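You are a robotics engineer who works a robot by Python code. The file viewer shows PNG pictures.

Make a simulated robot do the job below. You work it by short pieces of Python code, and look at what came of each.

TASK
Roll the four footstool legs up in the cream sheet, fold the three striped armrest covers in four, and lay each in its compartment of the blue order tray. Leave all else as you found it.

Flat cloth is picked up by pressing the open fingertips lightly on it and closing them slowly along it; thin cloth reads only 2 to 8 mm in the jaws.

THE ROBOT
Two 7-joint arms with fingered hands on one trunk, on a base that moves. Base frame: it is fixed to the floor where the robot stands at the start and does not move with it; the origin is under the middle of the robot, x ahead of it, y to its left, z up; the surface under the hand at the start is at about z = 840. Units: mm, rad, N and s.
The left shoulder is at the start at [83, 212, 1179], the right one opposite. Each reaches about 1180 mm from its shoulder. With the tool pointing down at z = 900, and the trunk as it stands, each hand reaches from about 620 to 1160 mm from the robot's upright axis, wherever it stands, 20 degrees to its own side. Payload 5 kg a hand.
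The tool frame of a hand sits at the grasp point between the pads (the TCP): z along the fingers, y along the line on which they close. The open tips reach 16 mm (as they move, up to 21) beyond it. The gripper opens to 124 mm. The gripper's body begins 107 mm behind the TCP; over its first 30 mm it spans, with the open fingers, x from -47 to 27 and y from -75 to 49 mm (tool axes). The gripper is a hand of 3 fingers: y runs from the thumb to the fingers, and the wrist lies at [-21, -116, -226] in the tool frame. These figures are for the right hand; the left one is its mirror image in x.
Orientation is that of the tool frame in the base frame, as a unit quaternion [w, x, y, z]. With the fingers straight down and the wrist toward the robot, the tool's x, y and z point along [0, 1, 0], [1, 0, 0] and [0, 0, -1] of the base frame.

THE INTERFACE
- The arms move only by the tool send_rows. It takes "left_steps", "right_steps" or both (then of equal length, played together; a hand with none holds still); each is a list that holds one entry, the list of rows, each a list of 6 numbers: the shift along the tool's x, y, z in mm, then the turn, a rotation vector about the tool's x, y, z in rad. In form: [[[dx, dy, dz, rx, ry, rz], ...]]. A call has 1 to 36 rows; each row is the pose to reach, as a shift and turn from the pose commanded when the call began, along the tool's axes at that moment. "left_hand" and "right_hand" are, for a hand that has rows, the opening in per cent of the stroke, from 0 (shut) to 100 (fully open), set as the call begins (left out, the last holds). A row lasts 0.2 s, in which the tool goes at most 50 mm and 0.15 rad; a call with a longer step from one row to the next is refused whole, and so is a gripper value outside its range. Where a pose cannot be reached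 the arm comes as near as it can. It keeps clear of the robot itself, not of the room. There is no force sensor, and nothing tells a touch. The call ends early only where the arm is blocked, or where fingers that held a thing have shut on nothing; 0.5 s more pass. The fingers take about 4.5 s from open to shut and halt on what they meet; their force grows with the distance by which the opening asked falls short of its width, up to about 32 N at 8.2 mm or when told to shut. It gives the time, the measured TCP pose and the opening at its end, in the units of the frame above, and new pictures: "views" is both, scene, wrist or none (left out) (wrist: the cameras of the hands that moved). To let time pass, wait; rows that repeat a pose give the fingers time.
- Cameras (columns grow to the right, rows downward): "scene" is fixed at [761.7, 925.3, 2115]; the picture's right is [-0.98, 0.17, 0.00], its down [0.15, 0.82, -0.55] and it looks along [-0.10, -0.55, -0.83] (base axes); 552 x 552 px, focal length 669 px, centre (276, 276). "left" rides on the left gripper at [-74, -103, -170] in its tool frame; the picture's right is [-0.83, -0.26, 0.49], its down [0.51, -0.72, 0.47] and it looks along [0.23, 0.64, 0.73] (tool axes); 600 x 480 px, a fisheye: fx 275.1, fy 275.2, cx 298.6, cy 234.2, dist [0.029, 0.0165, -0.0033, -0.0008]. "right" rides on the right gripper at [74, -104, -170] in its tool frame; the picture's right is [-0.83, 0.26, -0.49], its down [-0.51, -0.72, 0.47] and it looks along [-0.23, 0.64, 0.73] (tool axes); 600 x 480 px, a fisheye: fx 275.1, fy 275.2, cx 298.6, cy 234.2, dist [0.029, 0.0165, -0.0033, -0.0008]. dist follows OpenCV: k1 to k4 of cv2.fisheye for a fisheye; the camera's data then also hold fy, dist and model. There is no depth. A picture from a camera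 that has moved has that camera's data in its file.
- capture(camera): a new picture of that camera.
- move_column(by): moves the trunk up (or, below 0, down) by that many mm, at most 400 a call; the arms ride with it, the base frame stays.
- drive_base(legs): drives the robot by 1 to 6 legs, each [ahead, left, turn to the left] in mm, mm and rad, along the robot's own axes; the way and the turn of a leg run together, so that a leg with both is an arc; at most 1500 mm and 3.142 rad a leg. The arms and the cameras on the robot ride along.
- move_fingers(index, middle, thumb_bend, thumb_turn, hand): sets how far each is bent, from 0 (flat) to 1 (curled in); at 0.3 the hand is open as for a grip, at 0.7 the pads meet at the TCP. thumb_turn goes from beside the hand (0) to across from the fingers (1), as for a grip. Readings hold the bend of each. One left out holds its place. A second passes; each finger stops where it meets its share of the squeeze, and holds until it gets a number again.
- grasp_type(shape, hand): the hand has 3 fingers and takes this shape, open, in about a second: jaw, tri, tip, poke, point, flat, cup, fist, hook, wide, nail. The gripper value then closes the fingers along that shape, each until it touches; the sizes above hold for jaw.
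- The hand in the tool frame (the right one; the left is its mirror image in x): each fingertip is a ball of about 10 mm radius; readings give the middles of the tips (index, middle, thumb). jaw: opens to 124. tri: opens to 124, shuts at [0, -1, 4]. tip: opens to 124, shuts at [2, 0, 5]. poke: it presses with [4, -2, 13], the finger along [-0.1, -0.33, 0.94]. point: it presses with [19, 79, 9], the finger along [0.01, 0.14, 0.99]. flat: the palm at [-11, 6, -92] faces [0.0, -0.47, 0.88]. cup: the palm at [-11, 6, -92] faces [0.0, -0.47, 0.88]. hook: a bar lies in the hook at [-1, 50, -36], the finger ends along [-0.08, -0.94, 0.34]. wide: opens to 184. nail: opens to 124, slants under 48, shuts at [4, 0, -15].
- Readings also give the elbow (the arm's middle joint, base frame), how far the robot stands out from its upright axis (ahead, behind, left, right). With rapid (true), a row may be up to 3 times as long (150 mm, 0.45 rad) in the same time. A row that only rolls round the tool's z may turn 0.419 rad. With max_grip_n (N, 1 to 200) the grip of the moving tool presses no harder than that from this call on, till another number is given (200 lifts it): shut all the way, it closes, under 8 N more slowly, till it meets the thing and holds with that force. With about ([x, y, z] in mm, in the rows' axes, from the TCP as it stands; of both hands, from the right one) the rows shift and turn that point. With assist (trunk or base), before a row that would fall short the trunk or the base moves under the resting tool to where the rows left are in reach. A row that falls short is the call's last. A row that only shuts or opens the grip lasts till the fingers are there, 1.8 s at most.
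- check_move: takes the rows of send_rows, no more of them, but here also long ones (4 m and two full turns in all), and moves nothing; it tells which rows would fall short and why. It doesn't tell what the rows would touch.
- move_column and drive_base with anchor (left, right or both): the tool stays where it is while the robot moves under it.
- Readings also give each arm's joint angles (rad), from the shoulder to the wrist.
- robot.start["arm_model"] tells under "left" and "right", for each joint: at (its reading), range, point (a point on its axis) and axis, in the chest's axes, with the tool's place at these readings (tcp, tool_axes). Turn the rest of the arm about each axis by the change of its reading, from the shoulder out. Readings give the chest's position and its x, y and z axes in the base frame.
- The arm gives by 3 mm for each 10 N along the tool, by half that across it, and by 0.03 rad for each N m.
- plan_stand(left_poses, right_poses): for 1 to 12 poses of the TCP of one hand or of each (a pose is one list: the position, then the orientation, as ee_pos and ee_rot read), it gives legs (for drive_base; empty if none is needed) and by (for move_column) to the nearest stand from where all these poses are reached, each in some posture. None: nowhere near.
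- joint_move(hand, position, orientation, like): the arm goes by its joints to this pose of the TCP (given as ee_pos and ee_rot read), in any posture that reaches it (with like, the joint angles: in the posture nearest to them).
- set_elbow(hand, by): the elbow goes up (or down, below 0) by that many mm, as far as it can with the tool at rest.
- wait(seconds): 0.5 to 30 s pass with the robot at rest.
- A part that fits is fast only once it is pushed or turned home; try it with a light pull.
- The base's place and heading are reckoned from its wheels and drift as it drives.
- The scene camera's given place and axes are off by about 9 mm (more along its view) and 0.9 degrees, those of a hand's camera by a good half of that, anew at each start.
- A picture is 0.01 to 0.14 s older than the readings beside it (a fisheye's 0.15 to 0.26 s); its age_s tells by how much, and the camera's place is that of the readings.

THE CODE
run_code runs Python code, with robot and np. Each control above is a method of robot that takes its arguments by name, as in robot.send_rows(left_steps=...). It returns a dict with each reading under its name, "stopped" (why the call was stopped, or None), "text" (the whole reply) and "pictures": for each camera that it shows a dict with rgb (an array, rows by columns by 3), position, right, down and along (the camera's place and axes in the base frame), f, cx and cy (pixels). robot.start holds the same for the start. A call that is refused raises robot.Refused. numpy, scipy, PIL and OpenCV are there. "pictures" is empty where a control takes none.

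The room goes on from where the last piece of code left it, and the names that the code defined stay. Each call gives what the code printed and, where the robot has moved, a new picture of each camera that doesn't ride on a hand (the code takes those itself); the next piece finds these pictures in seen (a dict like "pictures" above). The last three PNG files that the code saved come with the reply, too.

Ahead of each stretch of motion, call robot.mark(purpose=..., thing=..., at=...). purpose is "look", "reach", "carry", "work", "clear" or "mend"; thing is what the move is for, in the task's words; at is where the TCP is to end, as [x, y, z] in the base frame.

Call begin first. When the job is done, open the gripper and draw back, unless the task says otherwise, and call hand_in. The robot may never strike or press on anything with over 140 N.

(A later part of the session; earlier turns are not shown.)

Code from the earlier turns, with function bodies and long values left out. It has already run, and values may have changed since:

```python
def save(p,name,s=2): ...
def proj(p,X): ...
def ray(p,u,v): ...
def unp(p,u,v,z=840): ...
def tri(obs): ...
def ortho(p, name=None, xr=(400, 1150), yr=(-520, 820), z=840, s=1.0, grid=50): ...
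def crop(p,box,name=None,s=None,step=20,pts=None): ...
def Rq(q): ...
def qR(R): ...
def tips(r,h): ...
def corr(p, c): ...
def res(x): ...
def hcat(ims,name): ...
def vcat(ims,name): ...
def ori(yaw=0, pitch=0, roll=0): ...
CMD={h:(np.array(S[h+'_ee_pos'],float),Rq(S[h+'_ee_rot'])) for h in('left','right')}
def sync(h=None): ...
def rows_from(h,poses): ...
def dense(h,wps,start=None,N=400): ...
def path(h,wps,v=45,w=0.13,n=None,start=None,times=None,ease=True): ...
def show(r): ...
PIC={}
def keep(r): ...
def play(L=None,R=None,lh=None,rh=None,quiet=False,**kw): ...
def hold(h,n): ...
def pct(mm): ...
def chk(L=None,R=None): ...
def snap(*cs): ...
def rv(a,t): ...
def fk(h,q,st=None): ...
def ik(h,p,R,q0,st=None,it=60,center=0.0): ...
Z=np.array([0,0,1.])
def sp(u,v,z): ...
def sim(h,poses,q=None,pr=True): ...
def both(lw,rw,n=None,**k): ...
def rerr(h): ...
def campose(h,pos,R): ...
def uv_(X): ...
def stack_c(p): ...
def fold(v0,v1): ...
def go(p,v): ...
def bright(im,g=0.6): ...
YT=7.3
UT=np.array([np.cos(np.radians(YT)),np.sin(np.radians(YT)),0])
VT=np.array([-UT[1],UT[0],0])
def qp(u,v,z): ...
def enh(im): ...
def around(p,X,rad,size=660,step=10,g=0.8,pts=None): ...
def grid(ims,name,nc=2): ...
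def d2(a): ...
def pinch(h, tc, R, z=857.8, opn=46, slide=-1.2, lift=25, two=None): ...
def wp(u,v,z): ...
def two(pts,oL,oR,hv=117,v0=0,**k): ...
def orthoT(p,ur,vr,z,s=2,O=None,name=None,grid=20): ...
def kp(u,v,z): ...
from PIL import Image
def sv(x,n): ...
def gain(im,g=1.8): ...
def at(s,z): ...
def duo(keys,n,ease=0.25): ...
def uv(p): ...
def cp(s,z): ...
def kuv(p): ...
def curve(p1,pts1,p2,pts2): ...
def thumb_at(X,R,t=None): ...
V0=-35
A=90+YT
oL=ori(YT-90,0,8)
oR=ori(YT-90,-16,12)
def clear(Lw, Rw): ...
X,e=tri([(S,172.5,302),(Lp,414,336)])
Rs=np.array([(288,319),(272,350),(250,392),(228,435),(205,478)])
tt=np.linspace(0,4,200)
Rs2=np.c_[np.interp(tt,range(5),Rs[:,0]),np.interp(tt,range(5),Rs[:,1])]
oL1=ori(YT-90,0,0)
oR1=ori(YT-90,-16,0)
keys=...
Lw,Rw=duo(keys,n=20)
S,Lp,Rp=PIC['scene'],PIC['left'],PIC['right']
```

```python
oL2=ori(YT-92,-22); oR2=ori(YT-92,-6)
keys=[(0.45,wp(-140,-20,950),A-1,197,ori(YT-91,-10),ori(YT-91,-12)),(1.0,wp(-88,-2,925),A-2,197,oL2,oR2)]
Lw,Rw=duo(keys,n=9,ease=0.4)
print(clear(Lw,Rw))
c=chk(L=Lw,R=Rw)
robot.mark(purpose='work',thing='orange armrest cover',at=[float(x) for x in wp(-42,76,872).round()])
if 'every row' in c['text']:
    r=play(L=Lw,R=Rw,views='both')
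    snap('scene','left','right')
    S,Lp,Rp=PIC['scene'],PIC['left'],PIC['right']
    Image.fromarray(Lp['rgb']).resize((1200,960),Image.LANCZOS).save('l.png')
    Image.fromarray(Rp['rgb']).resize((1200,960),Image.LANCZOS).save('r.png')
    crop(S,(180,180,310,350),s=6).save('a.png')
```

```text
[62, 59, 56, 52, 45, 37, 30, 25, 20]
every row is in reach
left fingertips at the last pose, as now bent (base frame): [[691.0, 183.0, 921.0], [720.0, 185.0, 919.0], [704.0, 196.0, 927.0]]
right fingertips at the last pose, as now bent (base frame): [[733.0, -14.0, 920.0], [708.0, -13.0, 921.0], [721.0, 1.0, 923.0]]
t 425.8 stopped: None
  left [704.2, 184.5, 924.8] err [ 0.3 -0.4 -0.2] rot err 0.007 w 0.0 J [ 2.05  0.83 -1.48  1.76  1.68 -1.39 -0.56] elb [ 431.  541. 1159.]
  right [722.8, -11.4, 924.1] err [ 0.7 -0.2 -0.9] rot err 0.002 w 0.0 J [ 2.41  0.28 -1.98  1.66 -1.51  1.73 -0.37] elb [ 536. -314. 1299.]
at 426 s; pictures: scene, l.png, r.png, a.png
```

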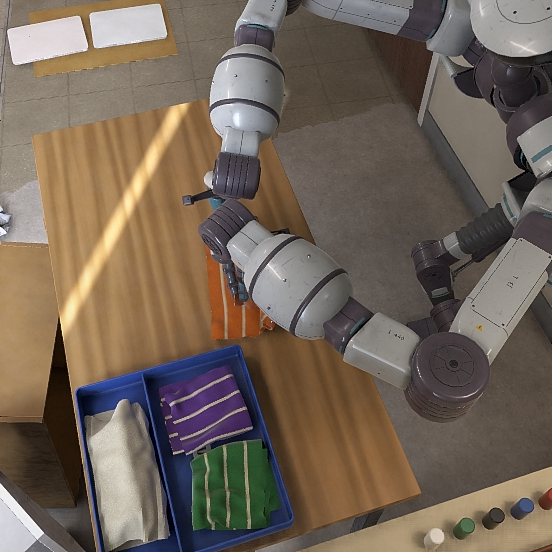

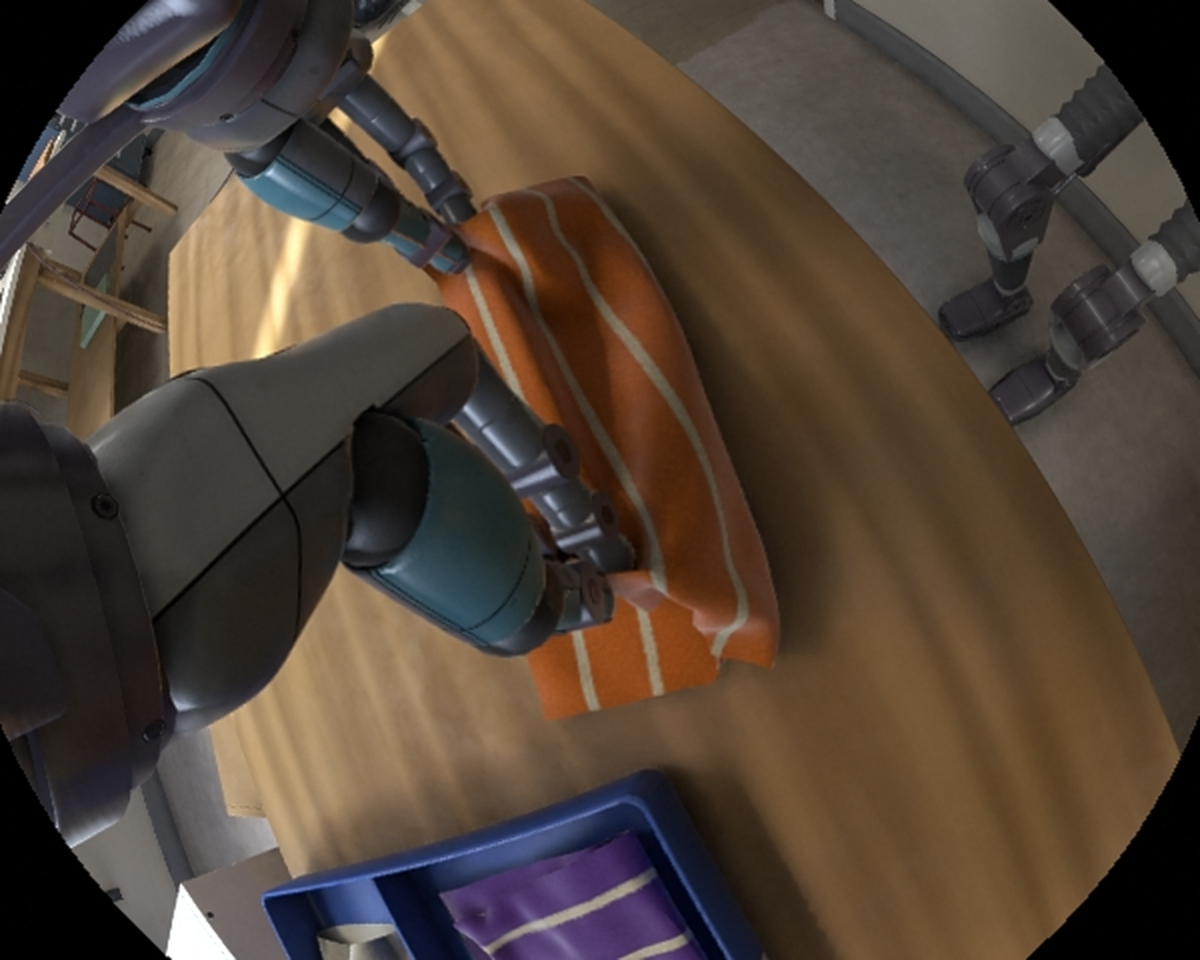

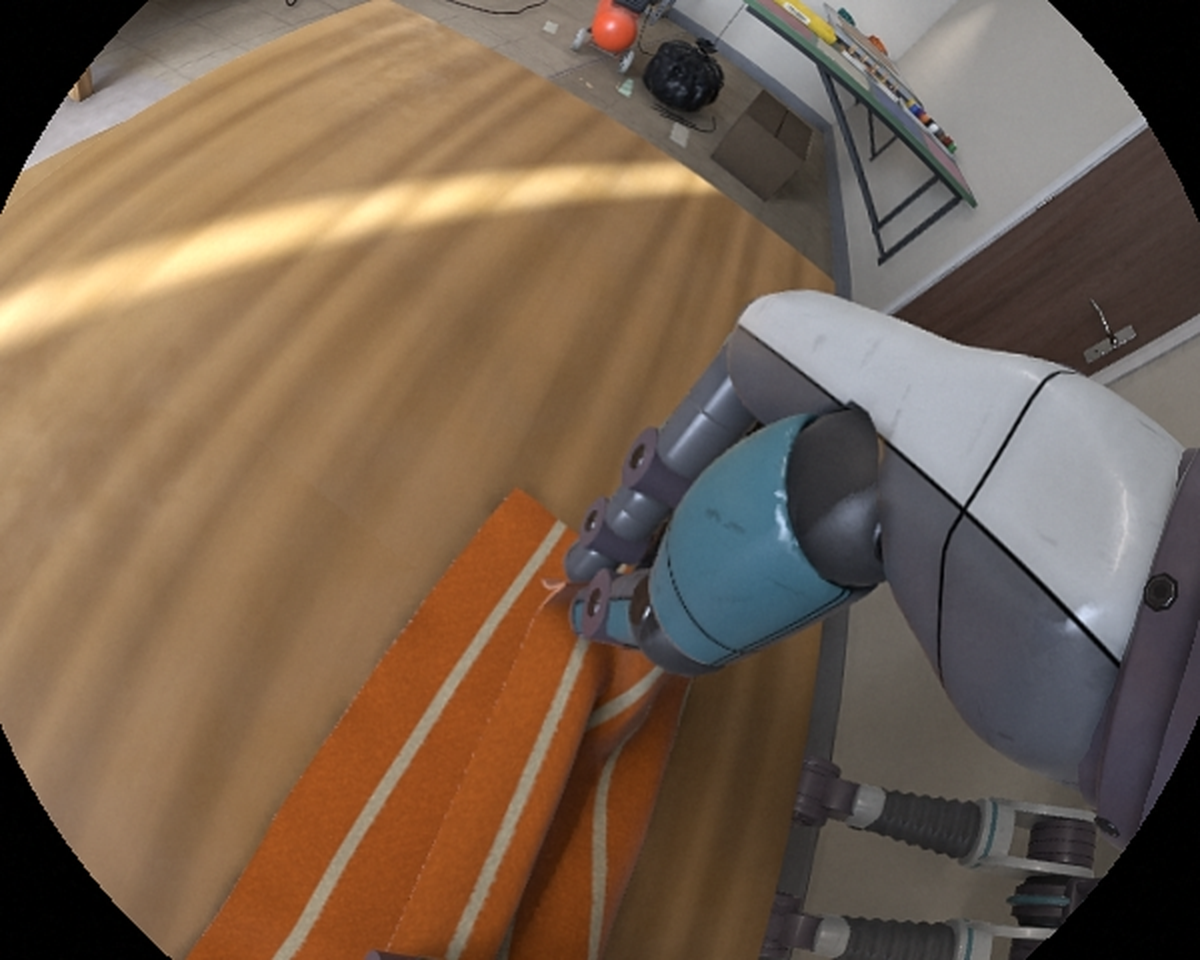

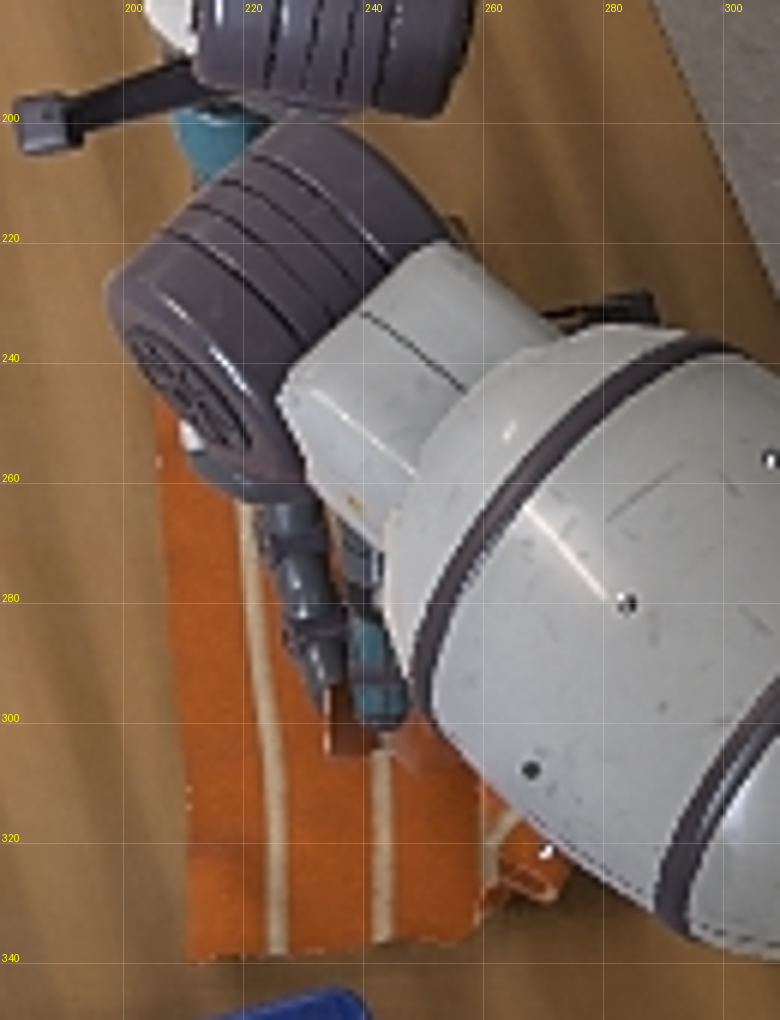

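```python
print('left far',uv(unp(S,211,339.5,845)).round(),uv(unp(Lp,274,360,845)).round())
print('right far',uv(unp(Rp,258,245,845)).round())
print('edge',[uv(unp(Rp,*q,845)).round() for q in [(200,317),(150,388),(100,470)]], uv(unp(S,206,256,845)).round())
hcat([orthoT(p,(-220,60),(-230,190),845,s=2) for p in (Lp,Rp)],'o2.png')
gain(crop(Lp,(270,260,400,370),s=8),1.4).save('b.png')
```

```text
left far [  5. 145. 845.] [ -0. 142. 845.]
right far [ -57. -156.  845.]
edge [array([-35., -61., 845.]), array([-21.,  16., 845.]), array([ -8., 103., 845.])] [-37. -71. 845.]
at 426 s; pictures: o2.png, b.png
```

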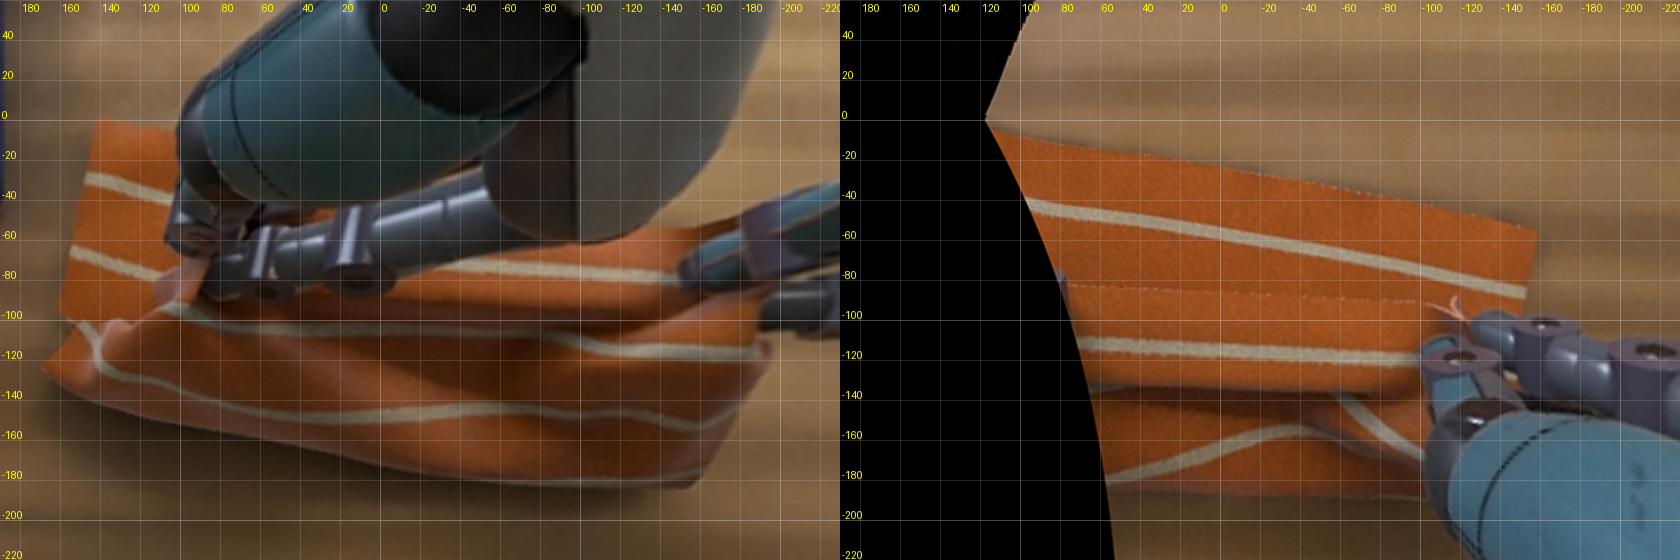

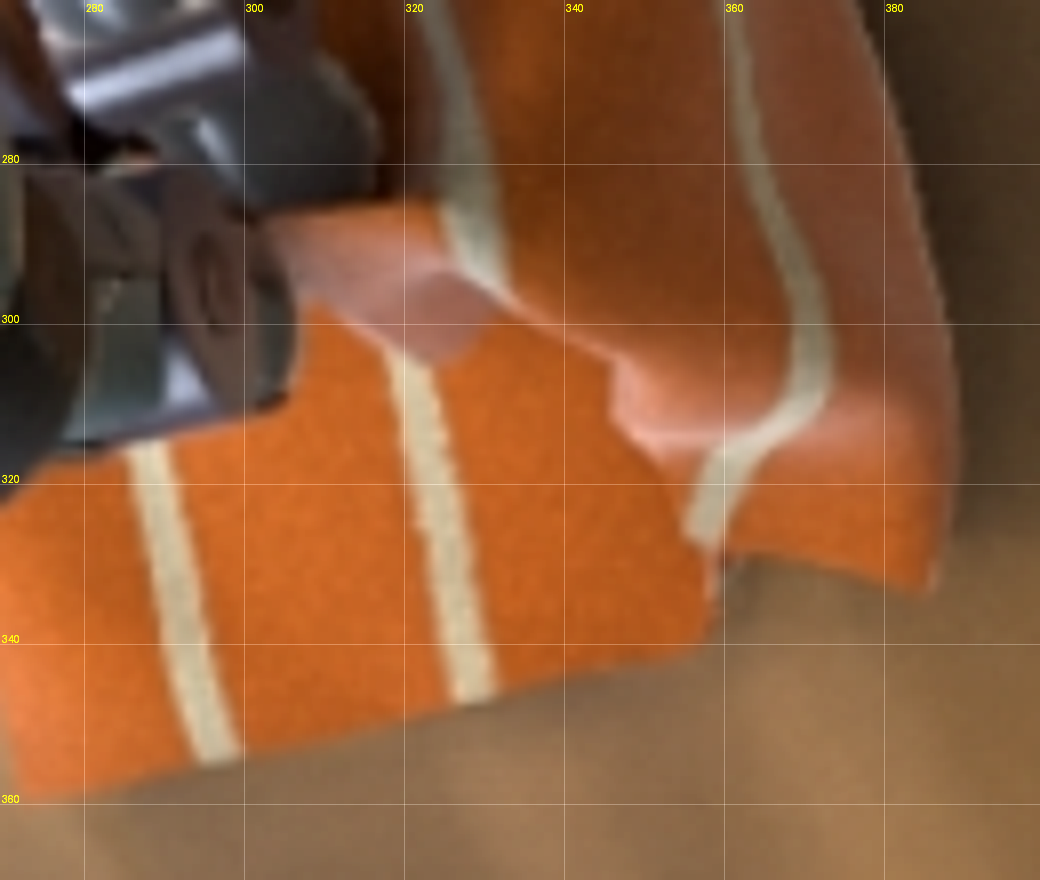

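```python
oL2=ori(YT-100,-20); oR2=ori(YT-100,-8)
keys=[(0.5,wp(-70,-2,906),A-7,197,ori(YT-96,-21),ori(YT-96,-7)),(1.0,wp(-55,-4,888),A-11,197,oL2,oR2)]
Lw,Rw=duo(keys,n=7,ease=0.4)
print(clear(Lw,Rw))
c=chk(L=Lw,R=Rw)
if 'every row' in c['text']:
    r=play(L=Lw,R=Rw,views='both')
    snap('scene','left','right')
    S,Lp,Rp=PIC['scene'],PIC['left'],PIC['right']
    Image.fromarray(Lp['rgb']).resize((1200,960),Image.LANCZOS).save('l.png')
    crop(S,(180,180,310,350),s=6).save('a.png')
    hcat([orthoT(p,(-220,60),(-230,190),845,s=1.5) for p in (S,Lp,Rp)],'o2.png')
```

```text
[22, 22, 23, 25, 26, 27, 27]
every row is in reach
left fingertips at the last pose, as now bent (base frame): [[740.0, 187.0, 884.0], [769.0, 185.0, 882.0], [754.0, 197.0, 889.0]]
right fingertips at the last pose, as now bent (base frame): [[750.0, -13.0, 883.0], [725.0, -9.0, 884.0], [741.0, 3.0, 886.0]]
t 427.7 stopped: None
  left [751.9, 187.3, 887.7] err [-0.4 -0.  -0.3] rot err 0.007 w 0.0 J [ 2.    0.77 -1.49  1.6   1.7  -1.37 -0.81] elb [ 450.  518. 1141.]
  right [740.1, -9.4, 887.7] err [ 0.5 -0.1 -0.3] rot err 0.006 w 0.0 J [ 2.34  0.26 -1.99  1.57 -1.49  1.71 -0.29] elb [ 545. -305. 1270.]
at 428 s; pictures: scene, l.png, a.png, o2.png
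```

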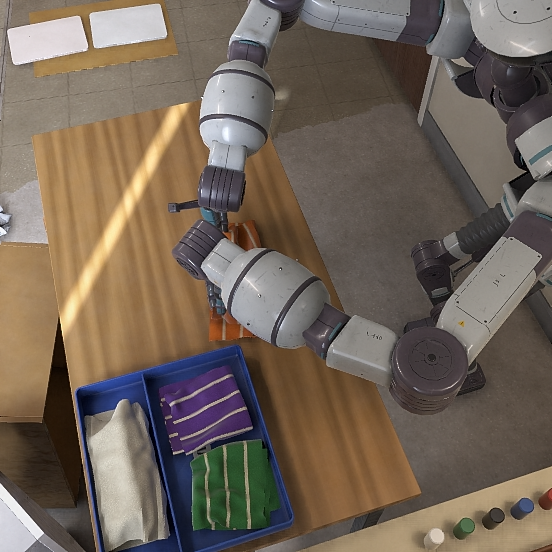

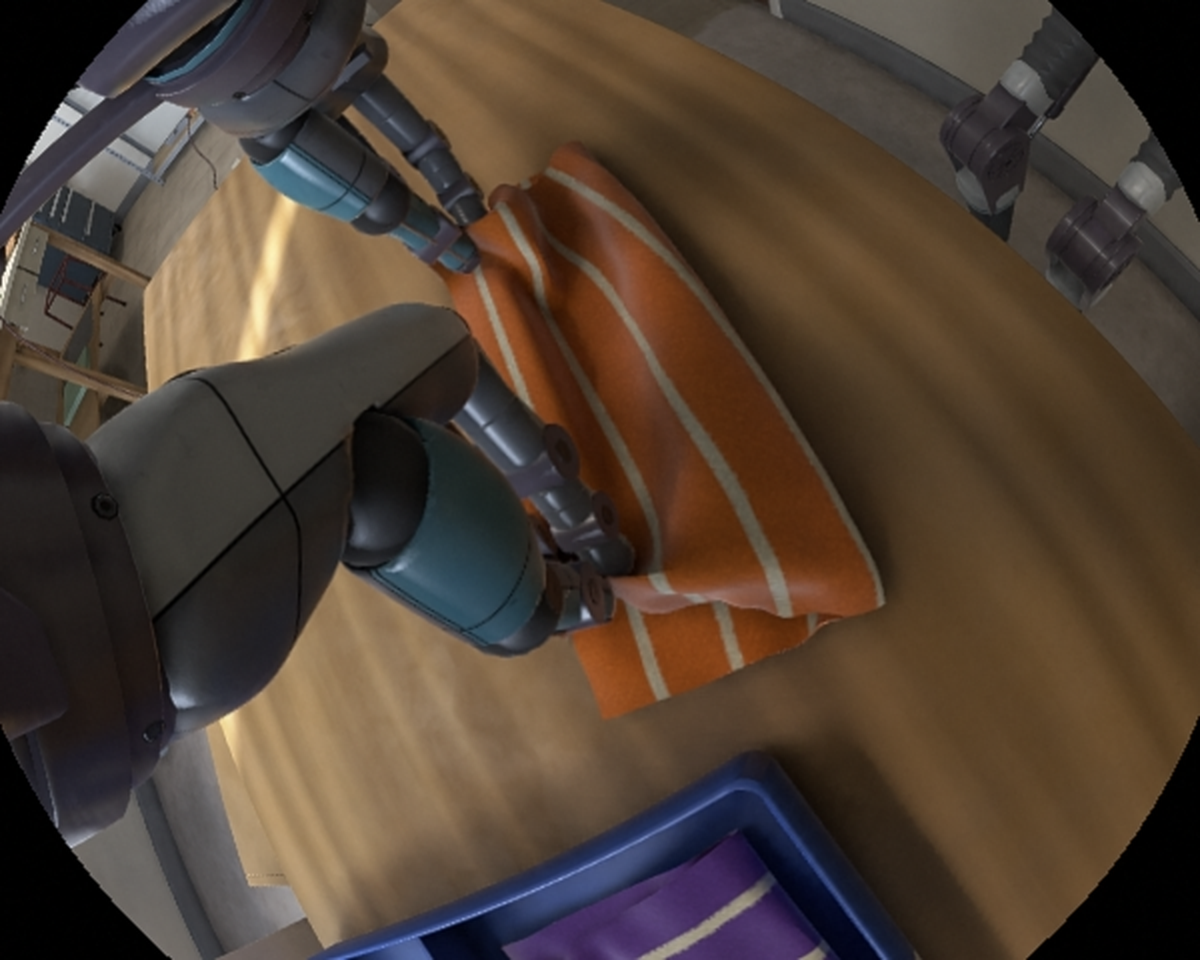

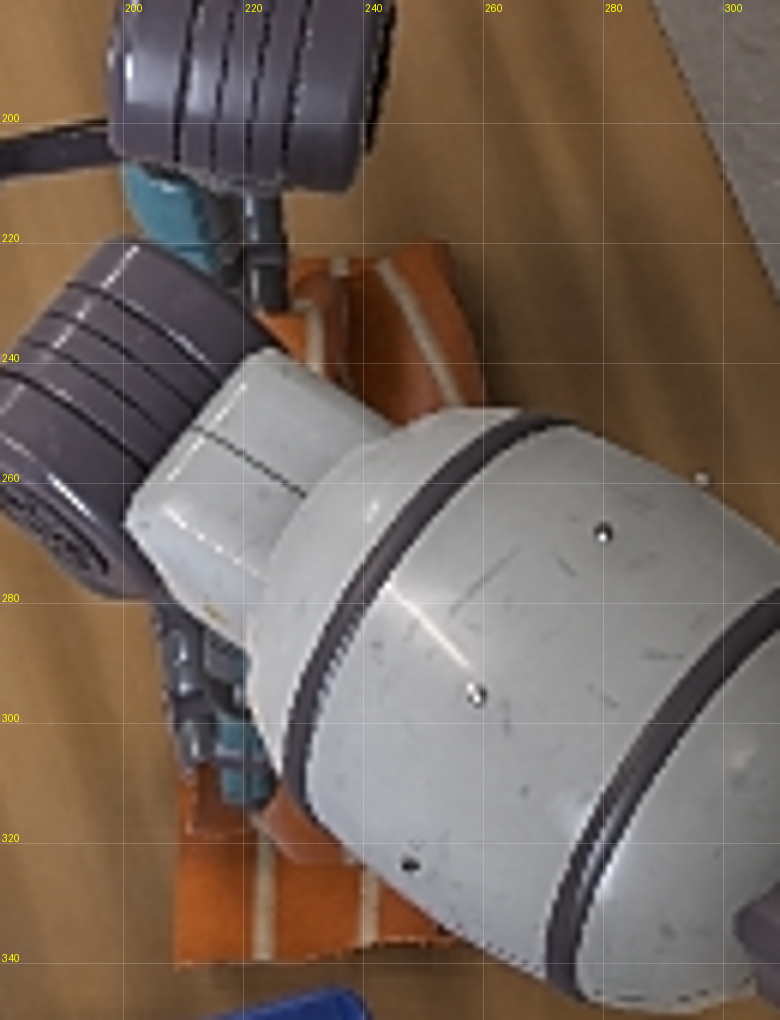

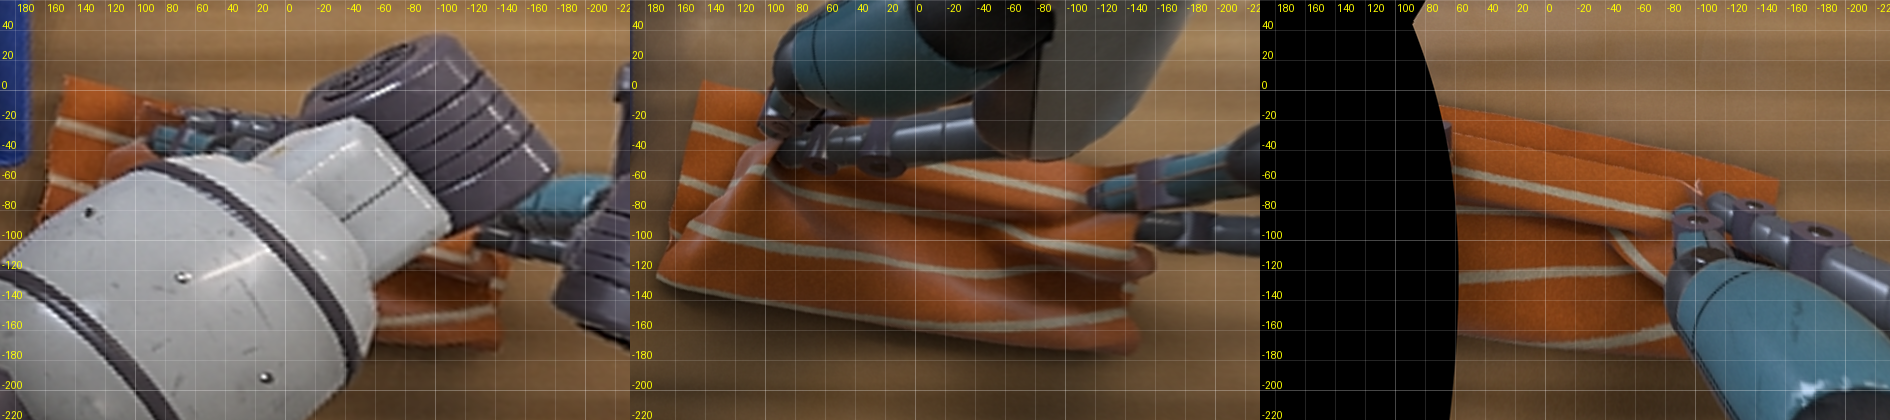

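```python
oL3=ori(YT-101,-16); oR3=ori(YT-101,-5)
keys=[(0.5,wp(-47,-7,877),A-12,197,ori(YT-101,-18),ori(YT-101,-7)),(1.0,wp(-44,-15,869),A-12,196,oL3,oR3)]
Lw,Rw=duo(keys,n=5,ease=0.4)
Rw=[(p+Z*0.5*(i+1),R_) for i,(p,R_) in enumerate(Rw)]
print(clear(Lw,Rw))
r=play(L=Lw,R=Rw,quiet=True)
robot.mark(purpose='clear',thing='orange armrest cover',at=[float(x) for x in wp(-25,100,925).round()])
pl,Rl=CMD['left']; pr,Rr=CMD['right']
Lw=[(pl+Z*1.2*i+VT*0.8*i,Rl) for i in range(1,8)]; Rw=[(pr+Z*0.6*i-VT*0.8*i,Rr) for i in range(1,8)]
L2_=path('left',[(pl+Z*55+VT*20,ori(YT-101,-4))],n=5,start=Lw[-1]); R2_=path('right',[(pr+Z*55-VT*25,ori(YT-101,-5))],n=5,start=Rw[-1])
print(clear(Lw+L2_,Rw+R2_))
r=play(L=Lw+L2_,R=Rw+R2_,lh=pct(42),rh=pct(42),views='both')
snap('scene','left','right')
S,Lp,Rp=PIC['scene'],PIC['left'],PIC['right']
Image.fromarray(Lp['rgb']).resize((1200,960),Image.LANCZOS).save('l.png')
Image.fromarray(Rp['rgb']).resize((1200,960),Image.LANCZOS).save('r.png')
hcat([orthoT(p,(-220,60),(-230,190),848,s=1.5) for p in (S,Lp,Rp)],'o2.png')
```

```text
[28, 28, 29, 28, 27]
[29, 31, 31, 32, 33, 34, 34, 42, 57, 68, 74, 77]
t 432.2 stopped: None
  left [763.5, 196.7, 924.3] err [-0.3 -0.3  0.3] rot err 0.005 w 42.5 J [ 1.95  0.84 -1.36  1.53  1.94 -1.32 -1.  ] elb [ 425.  544. 1128.]
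  right [753.9, -43.4, 926.9] err [ 0.5 -0.5  0.4] rot err 0.006 w 43.3 J [ 2.4   0.29 -2.    1.55 -1.47  1.77 -0.34] elb [ 536. -317. 1295.]
at 432 s; pictures: scene, l.png, r.png, o2.png
```

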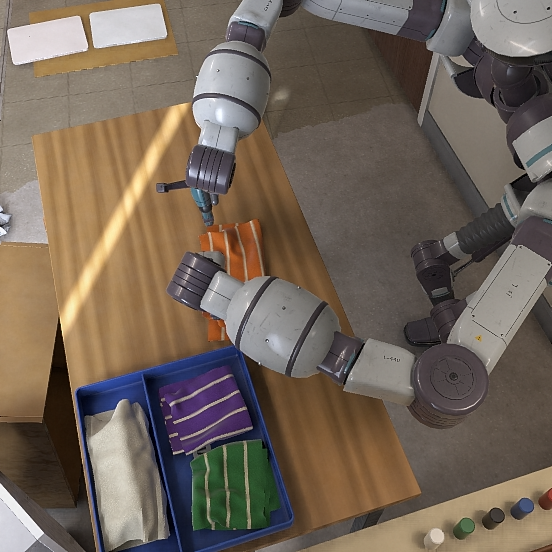

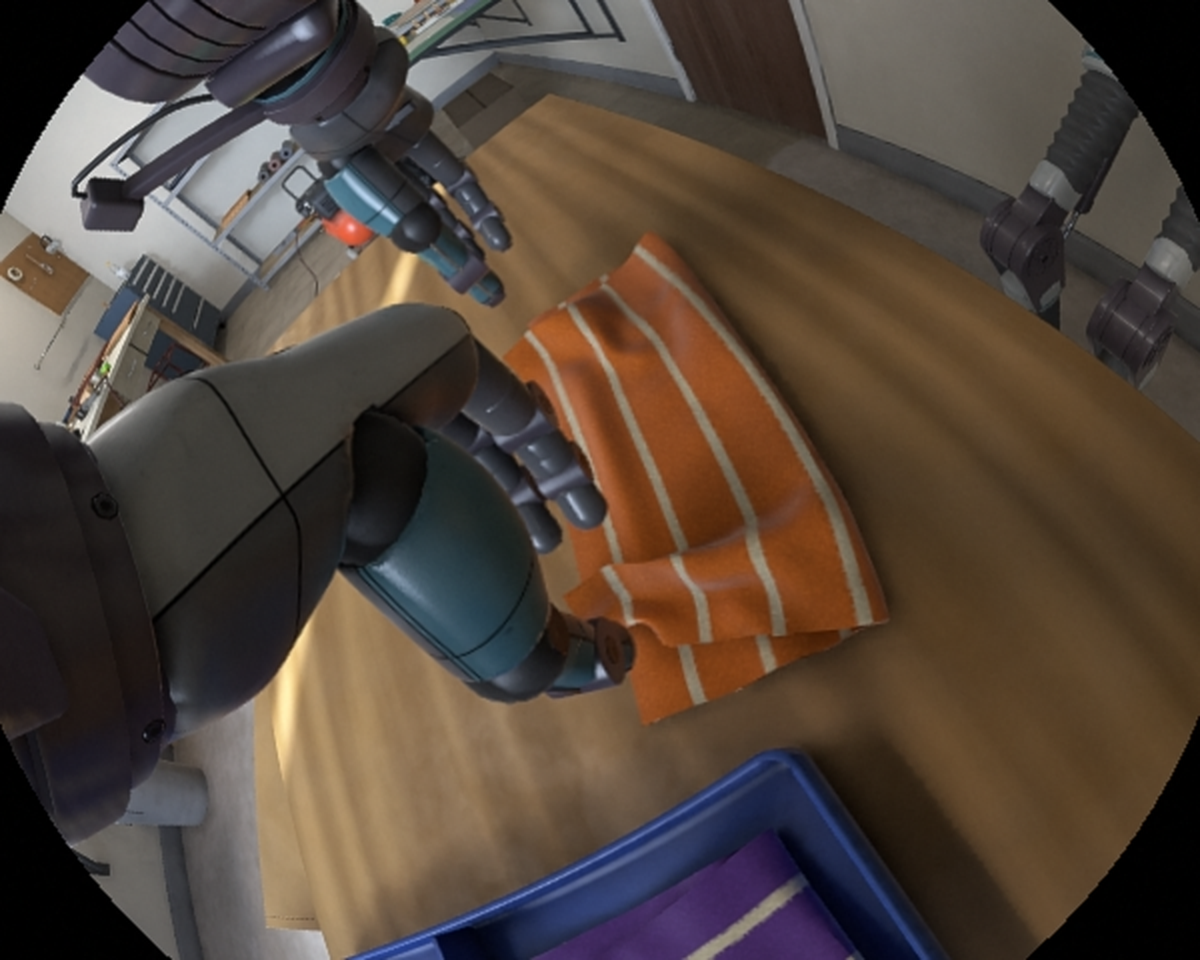

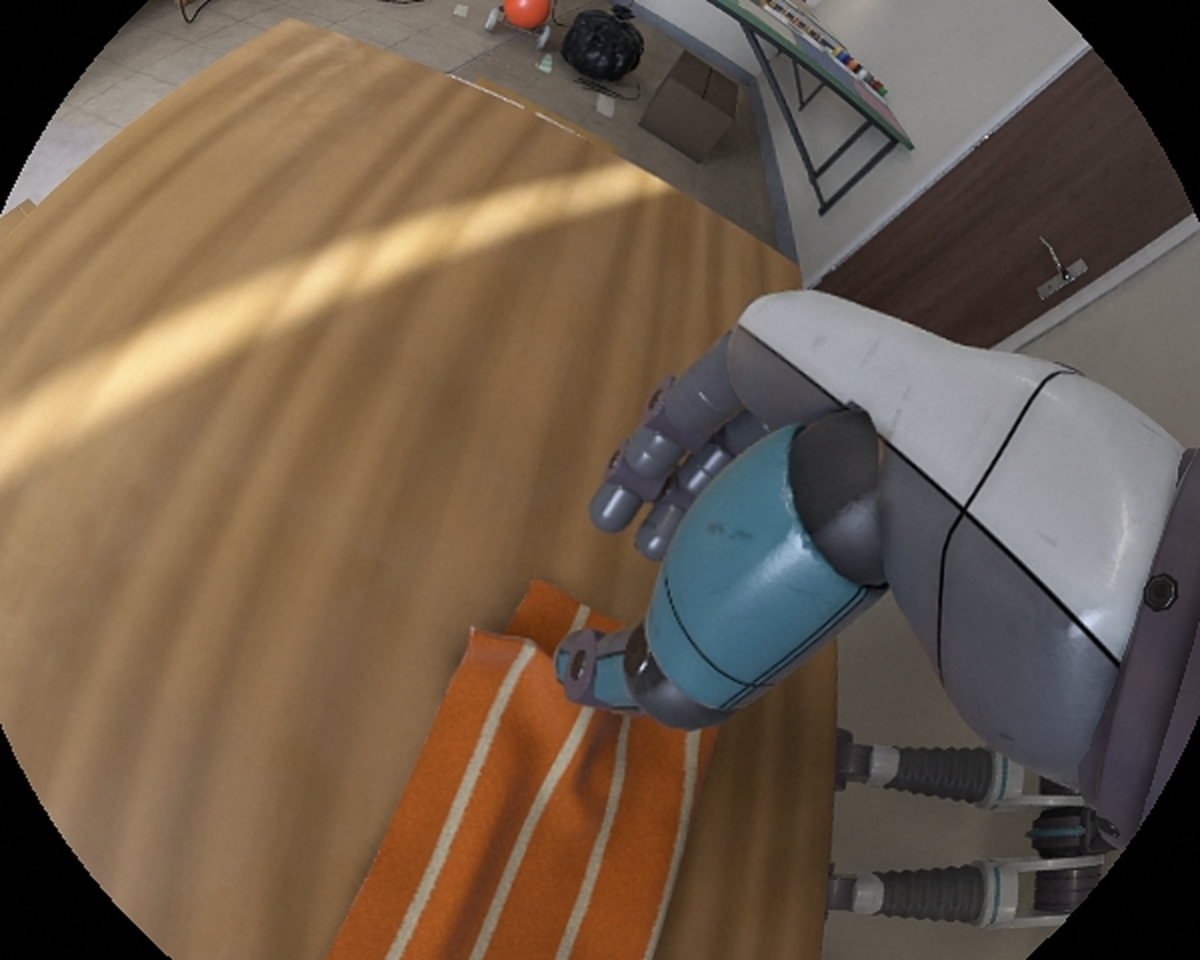

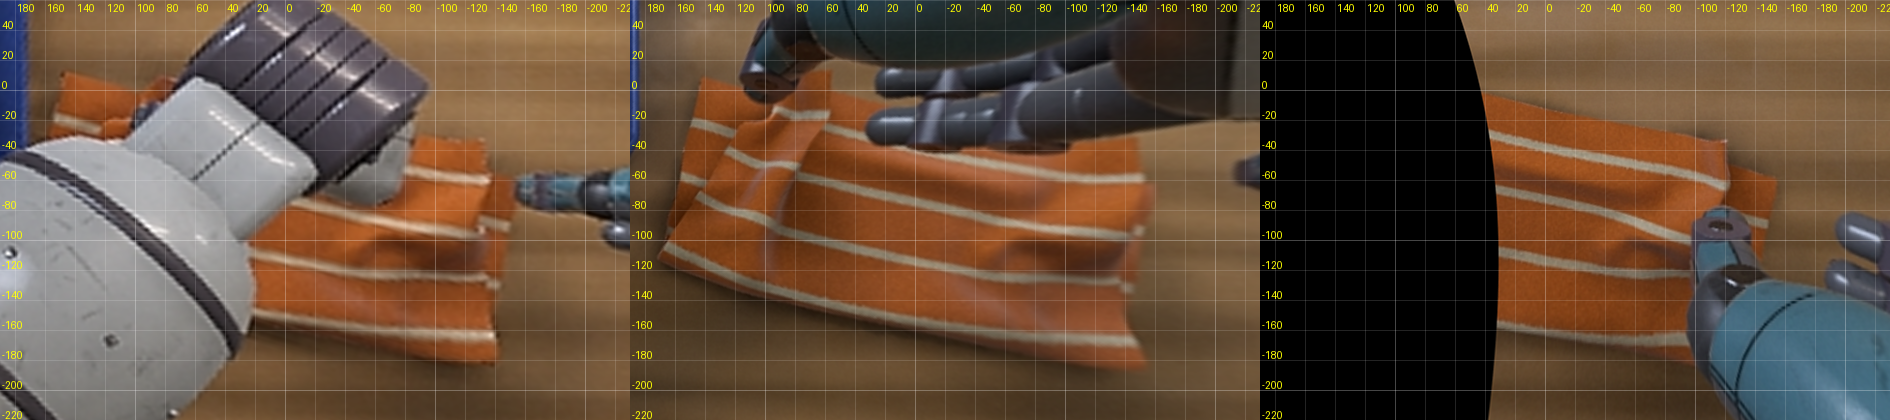

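```python
robot.mark(purpose='mend',thing='orange armrest cover',at=[float(x) for x in wp(-34,98,861).round()])
oS=ori(YT-101,0.3)
cv=np.cos(np.radians(11))*VT+np.sin(np.radians(11))*UT
p0=wp(-38,76,860.8)
n=8
Lw=path('left',[(wp(-37,77,890),oS),(p0,oS)],n=n)
pr,Rr=CMD['right']
Rw=path('right',[(np.array([760,-260,1010.]),ori(-55,0))],n=n)
c=chk(L=Lw,R=Rw)
r=play(L=Lw,R=Rw,views='wrist',quiet=True); print(tips(r,'left').round(1), (np.array(r['left_ee_pos'])-p0).round(1))
a=Image.fromarray(PIC['left']['rgb'])
Lw=[(p0+cv*min(21,2.7*i),oS) for i in range(1,10)]
r=play(L=Lw,lh=pct(84),views='both')
snap('scene','left')
S,Lp=PIC['scene'],PIC['left']
hcat([i.crop((200,140,480,440)).resize((840,900),Image.LANCZOS) for i in (a,Image.fromarray(Lp['rgb']))],'a.png')
hcat([orthoT(p,(-220,60),(-200,200),848,s=2) for p in (S,Lp)],'o2.png')
```

```text
every row is in reach
left fingertips at the last pose, as now bent (base frame): [[742.0, 141.0, 856.0], [766.0, 138.0, 856.0], [754.0, 203.0, 858.0]]
right fingertips at the last pose, as now bent (base frame): [[784.0, -281.0, 1006.0], [765.0, -295.0, 1007.0], [742.0, -234.0, 1008.0]]
[[742.6 141.6 856.3]
 [766.1 139.3 855.9]
 [754.6 203.  858.3]] [-0.8  0.2  0.1]
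t 436.3 stopped: None
  left [753.5, 191.0, 861.4] err [-0.5 -0.5  0.6] rot err 0.002 w 83.6 J [ 1.84  0.85 -1.35  1.53  1.95 -1.23 -1.08] elb [ 412.  549. 1093.]
  right [759.2, -260.5, 1010.3] err [-0.8 -0.5  0.3] rot err 0.005 w 42.9 J [ 2.59  0.77 -2.06  1.9  -1.89  1.61 -1.11] elb [ 415. -523. 1331.]
at 436 s; pictures: scene, a.png, o2.png
```

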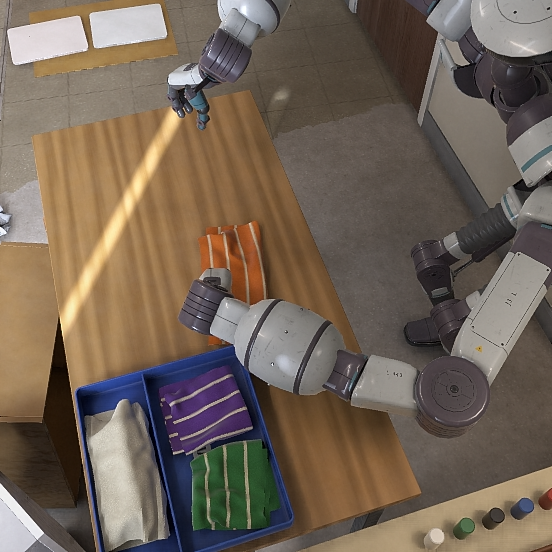

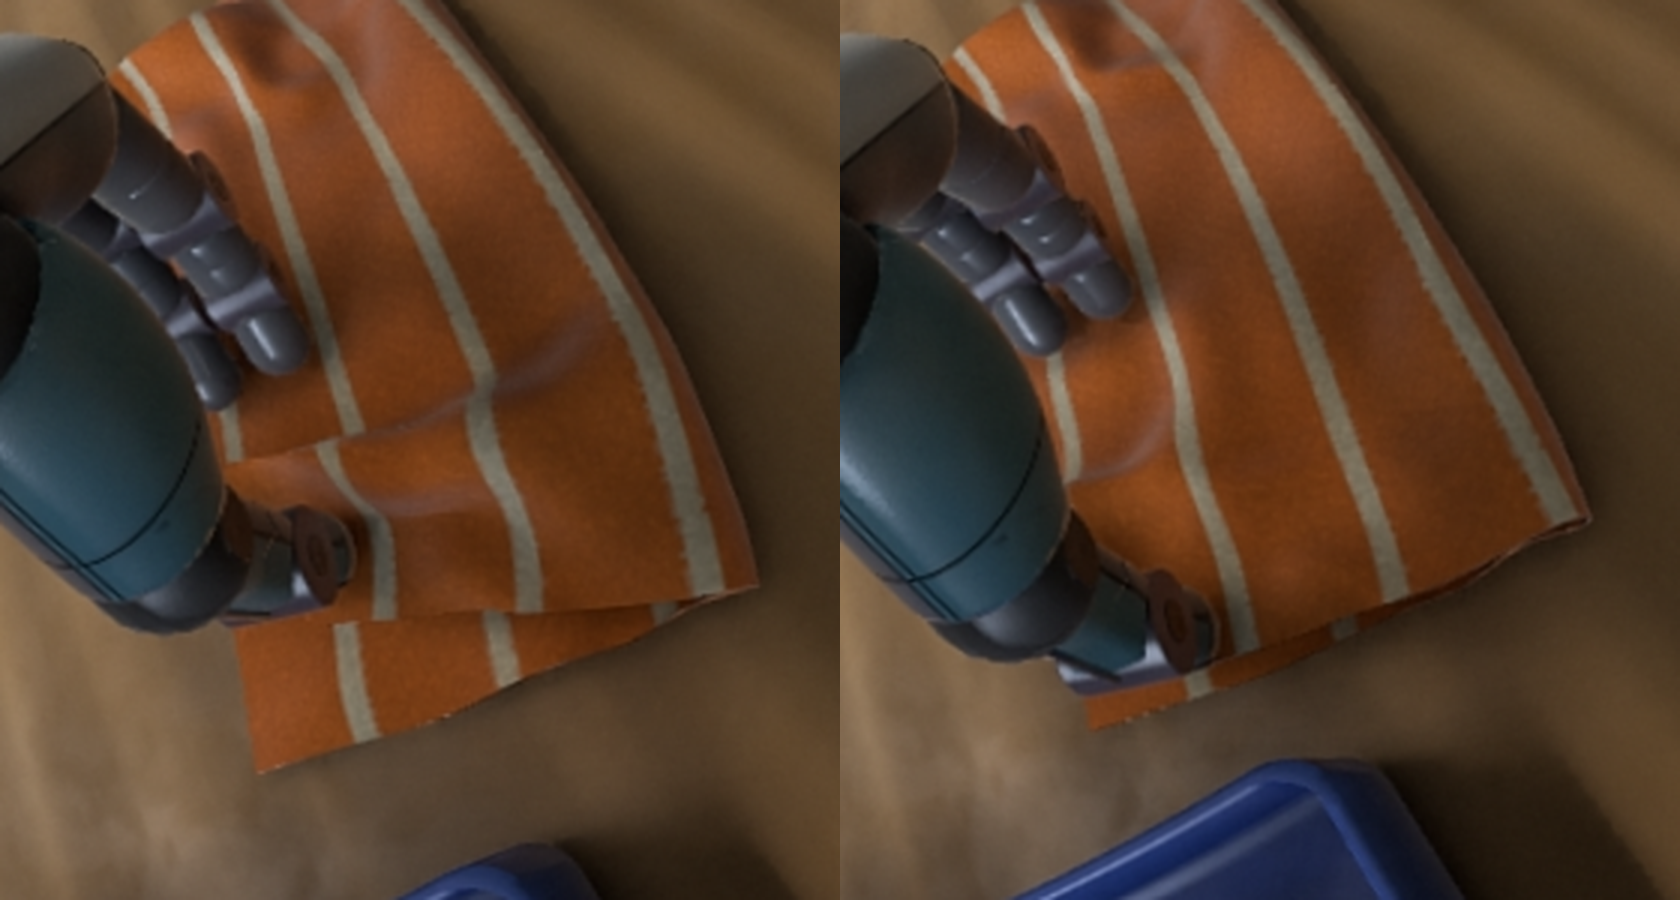

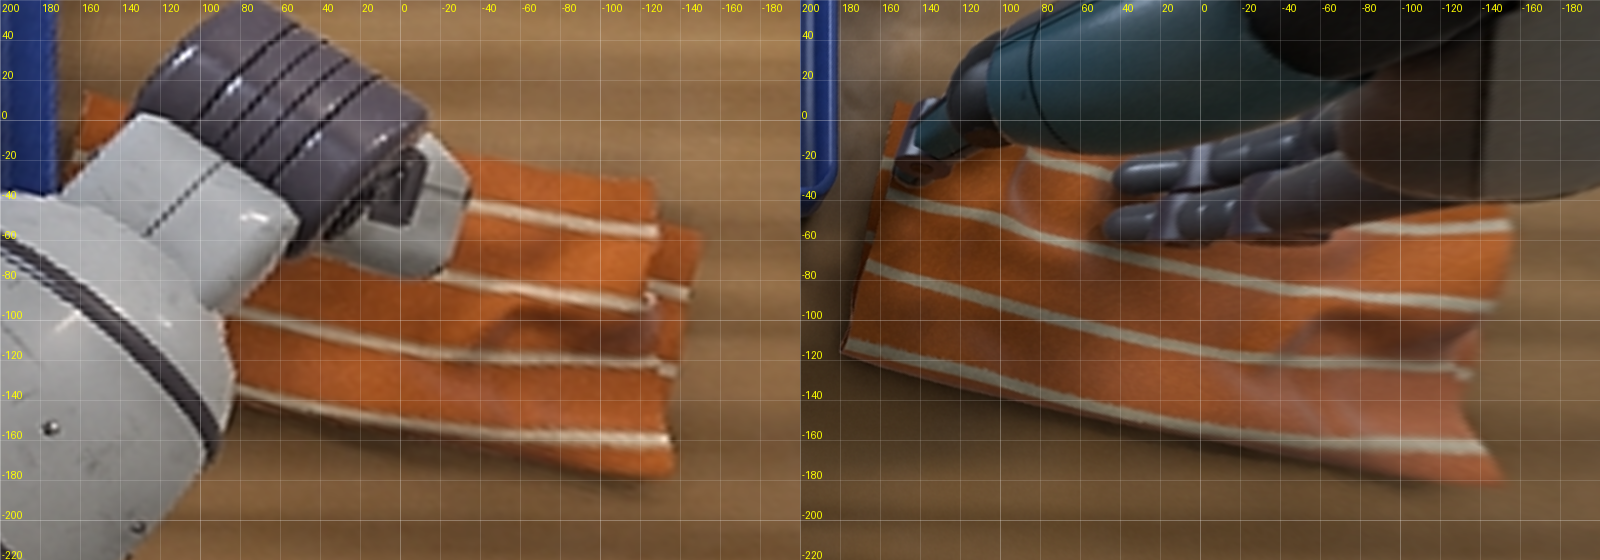

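```python
RG=ori(YT-101.5,-0.2)
robot.mark(purpose='reach',thing='orange armrest cover',at=[float(x) for x in wp(-99,14,859).round()])
pl,Rl=CMD['left']
W=path('left',[(pl+Z*32-VT*4,Rl),(wp(-80,40,905),RG),(wp(-99,14,900),RG)],v=26)
r=play(L=W,lh=pct(72),views='both')
snap('scene','left')
S,Lp=PIC['scene'],PIC['left']
hcat([orthoT(p,(-220,60),(-200,200),848,s=2) for p in (S,Lp)],'o2.png')
Image.fromarray(Lp['rgb']).resize((1200,960),Image.LANCZOS).save('l.png')
```

```text
t 438.1 stopped: None
  left [699.2, 100.8, 899.6] err [-0.8 -0.5 -0.4] rot err 0.003 w 70.7 J [ 1.89  0.82 -1.38  1.74  1.88 -1.16 -0.83] elb [ 427.  538. 1107.]
  right [759.3, -260.6, 1010.2] err [-0.7 -0.6  0.2] rot err 0.006 w 42.9 J [ 2.59  0.77 -2.06  1.9  -1.89  1.61 -1.11] elb [ 415. -523. 1331.]
at 438 s; pictures: scene, o2.png, l.png
```

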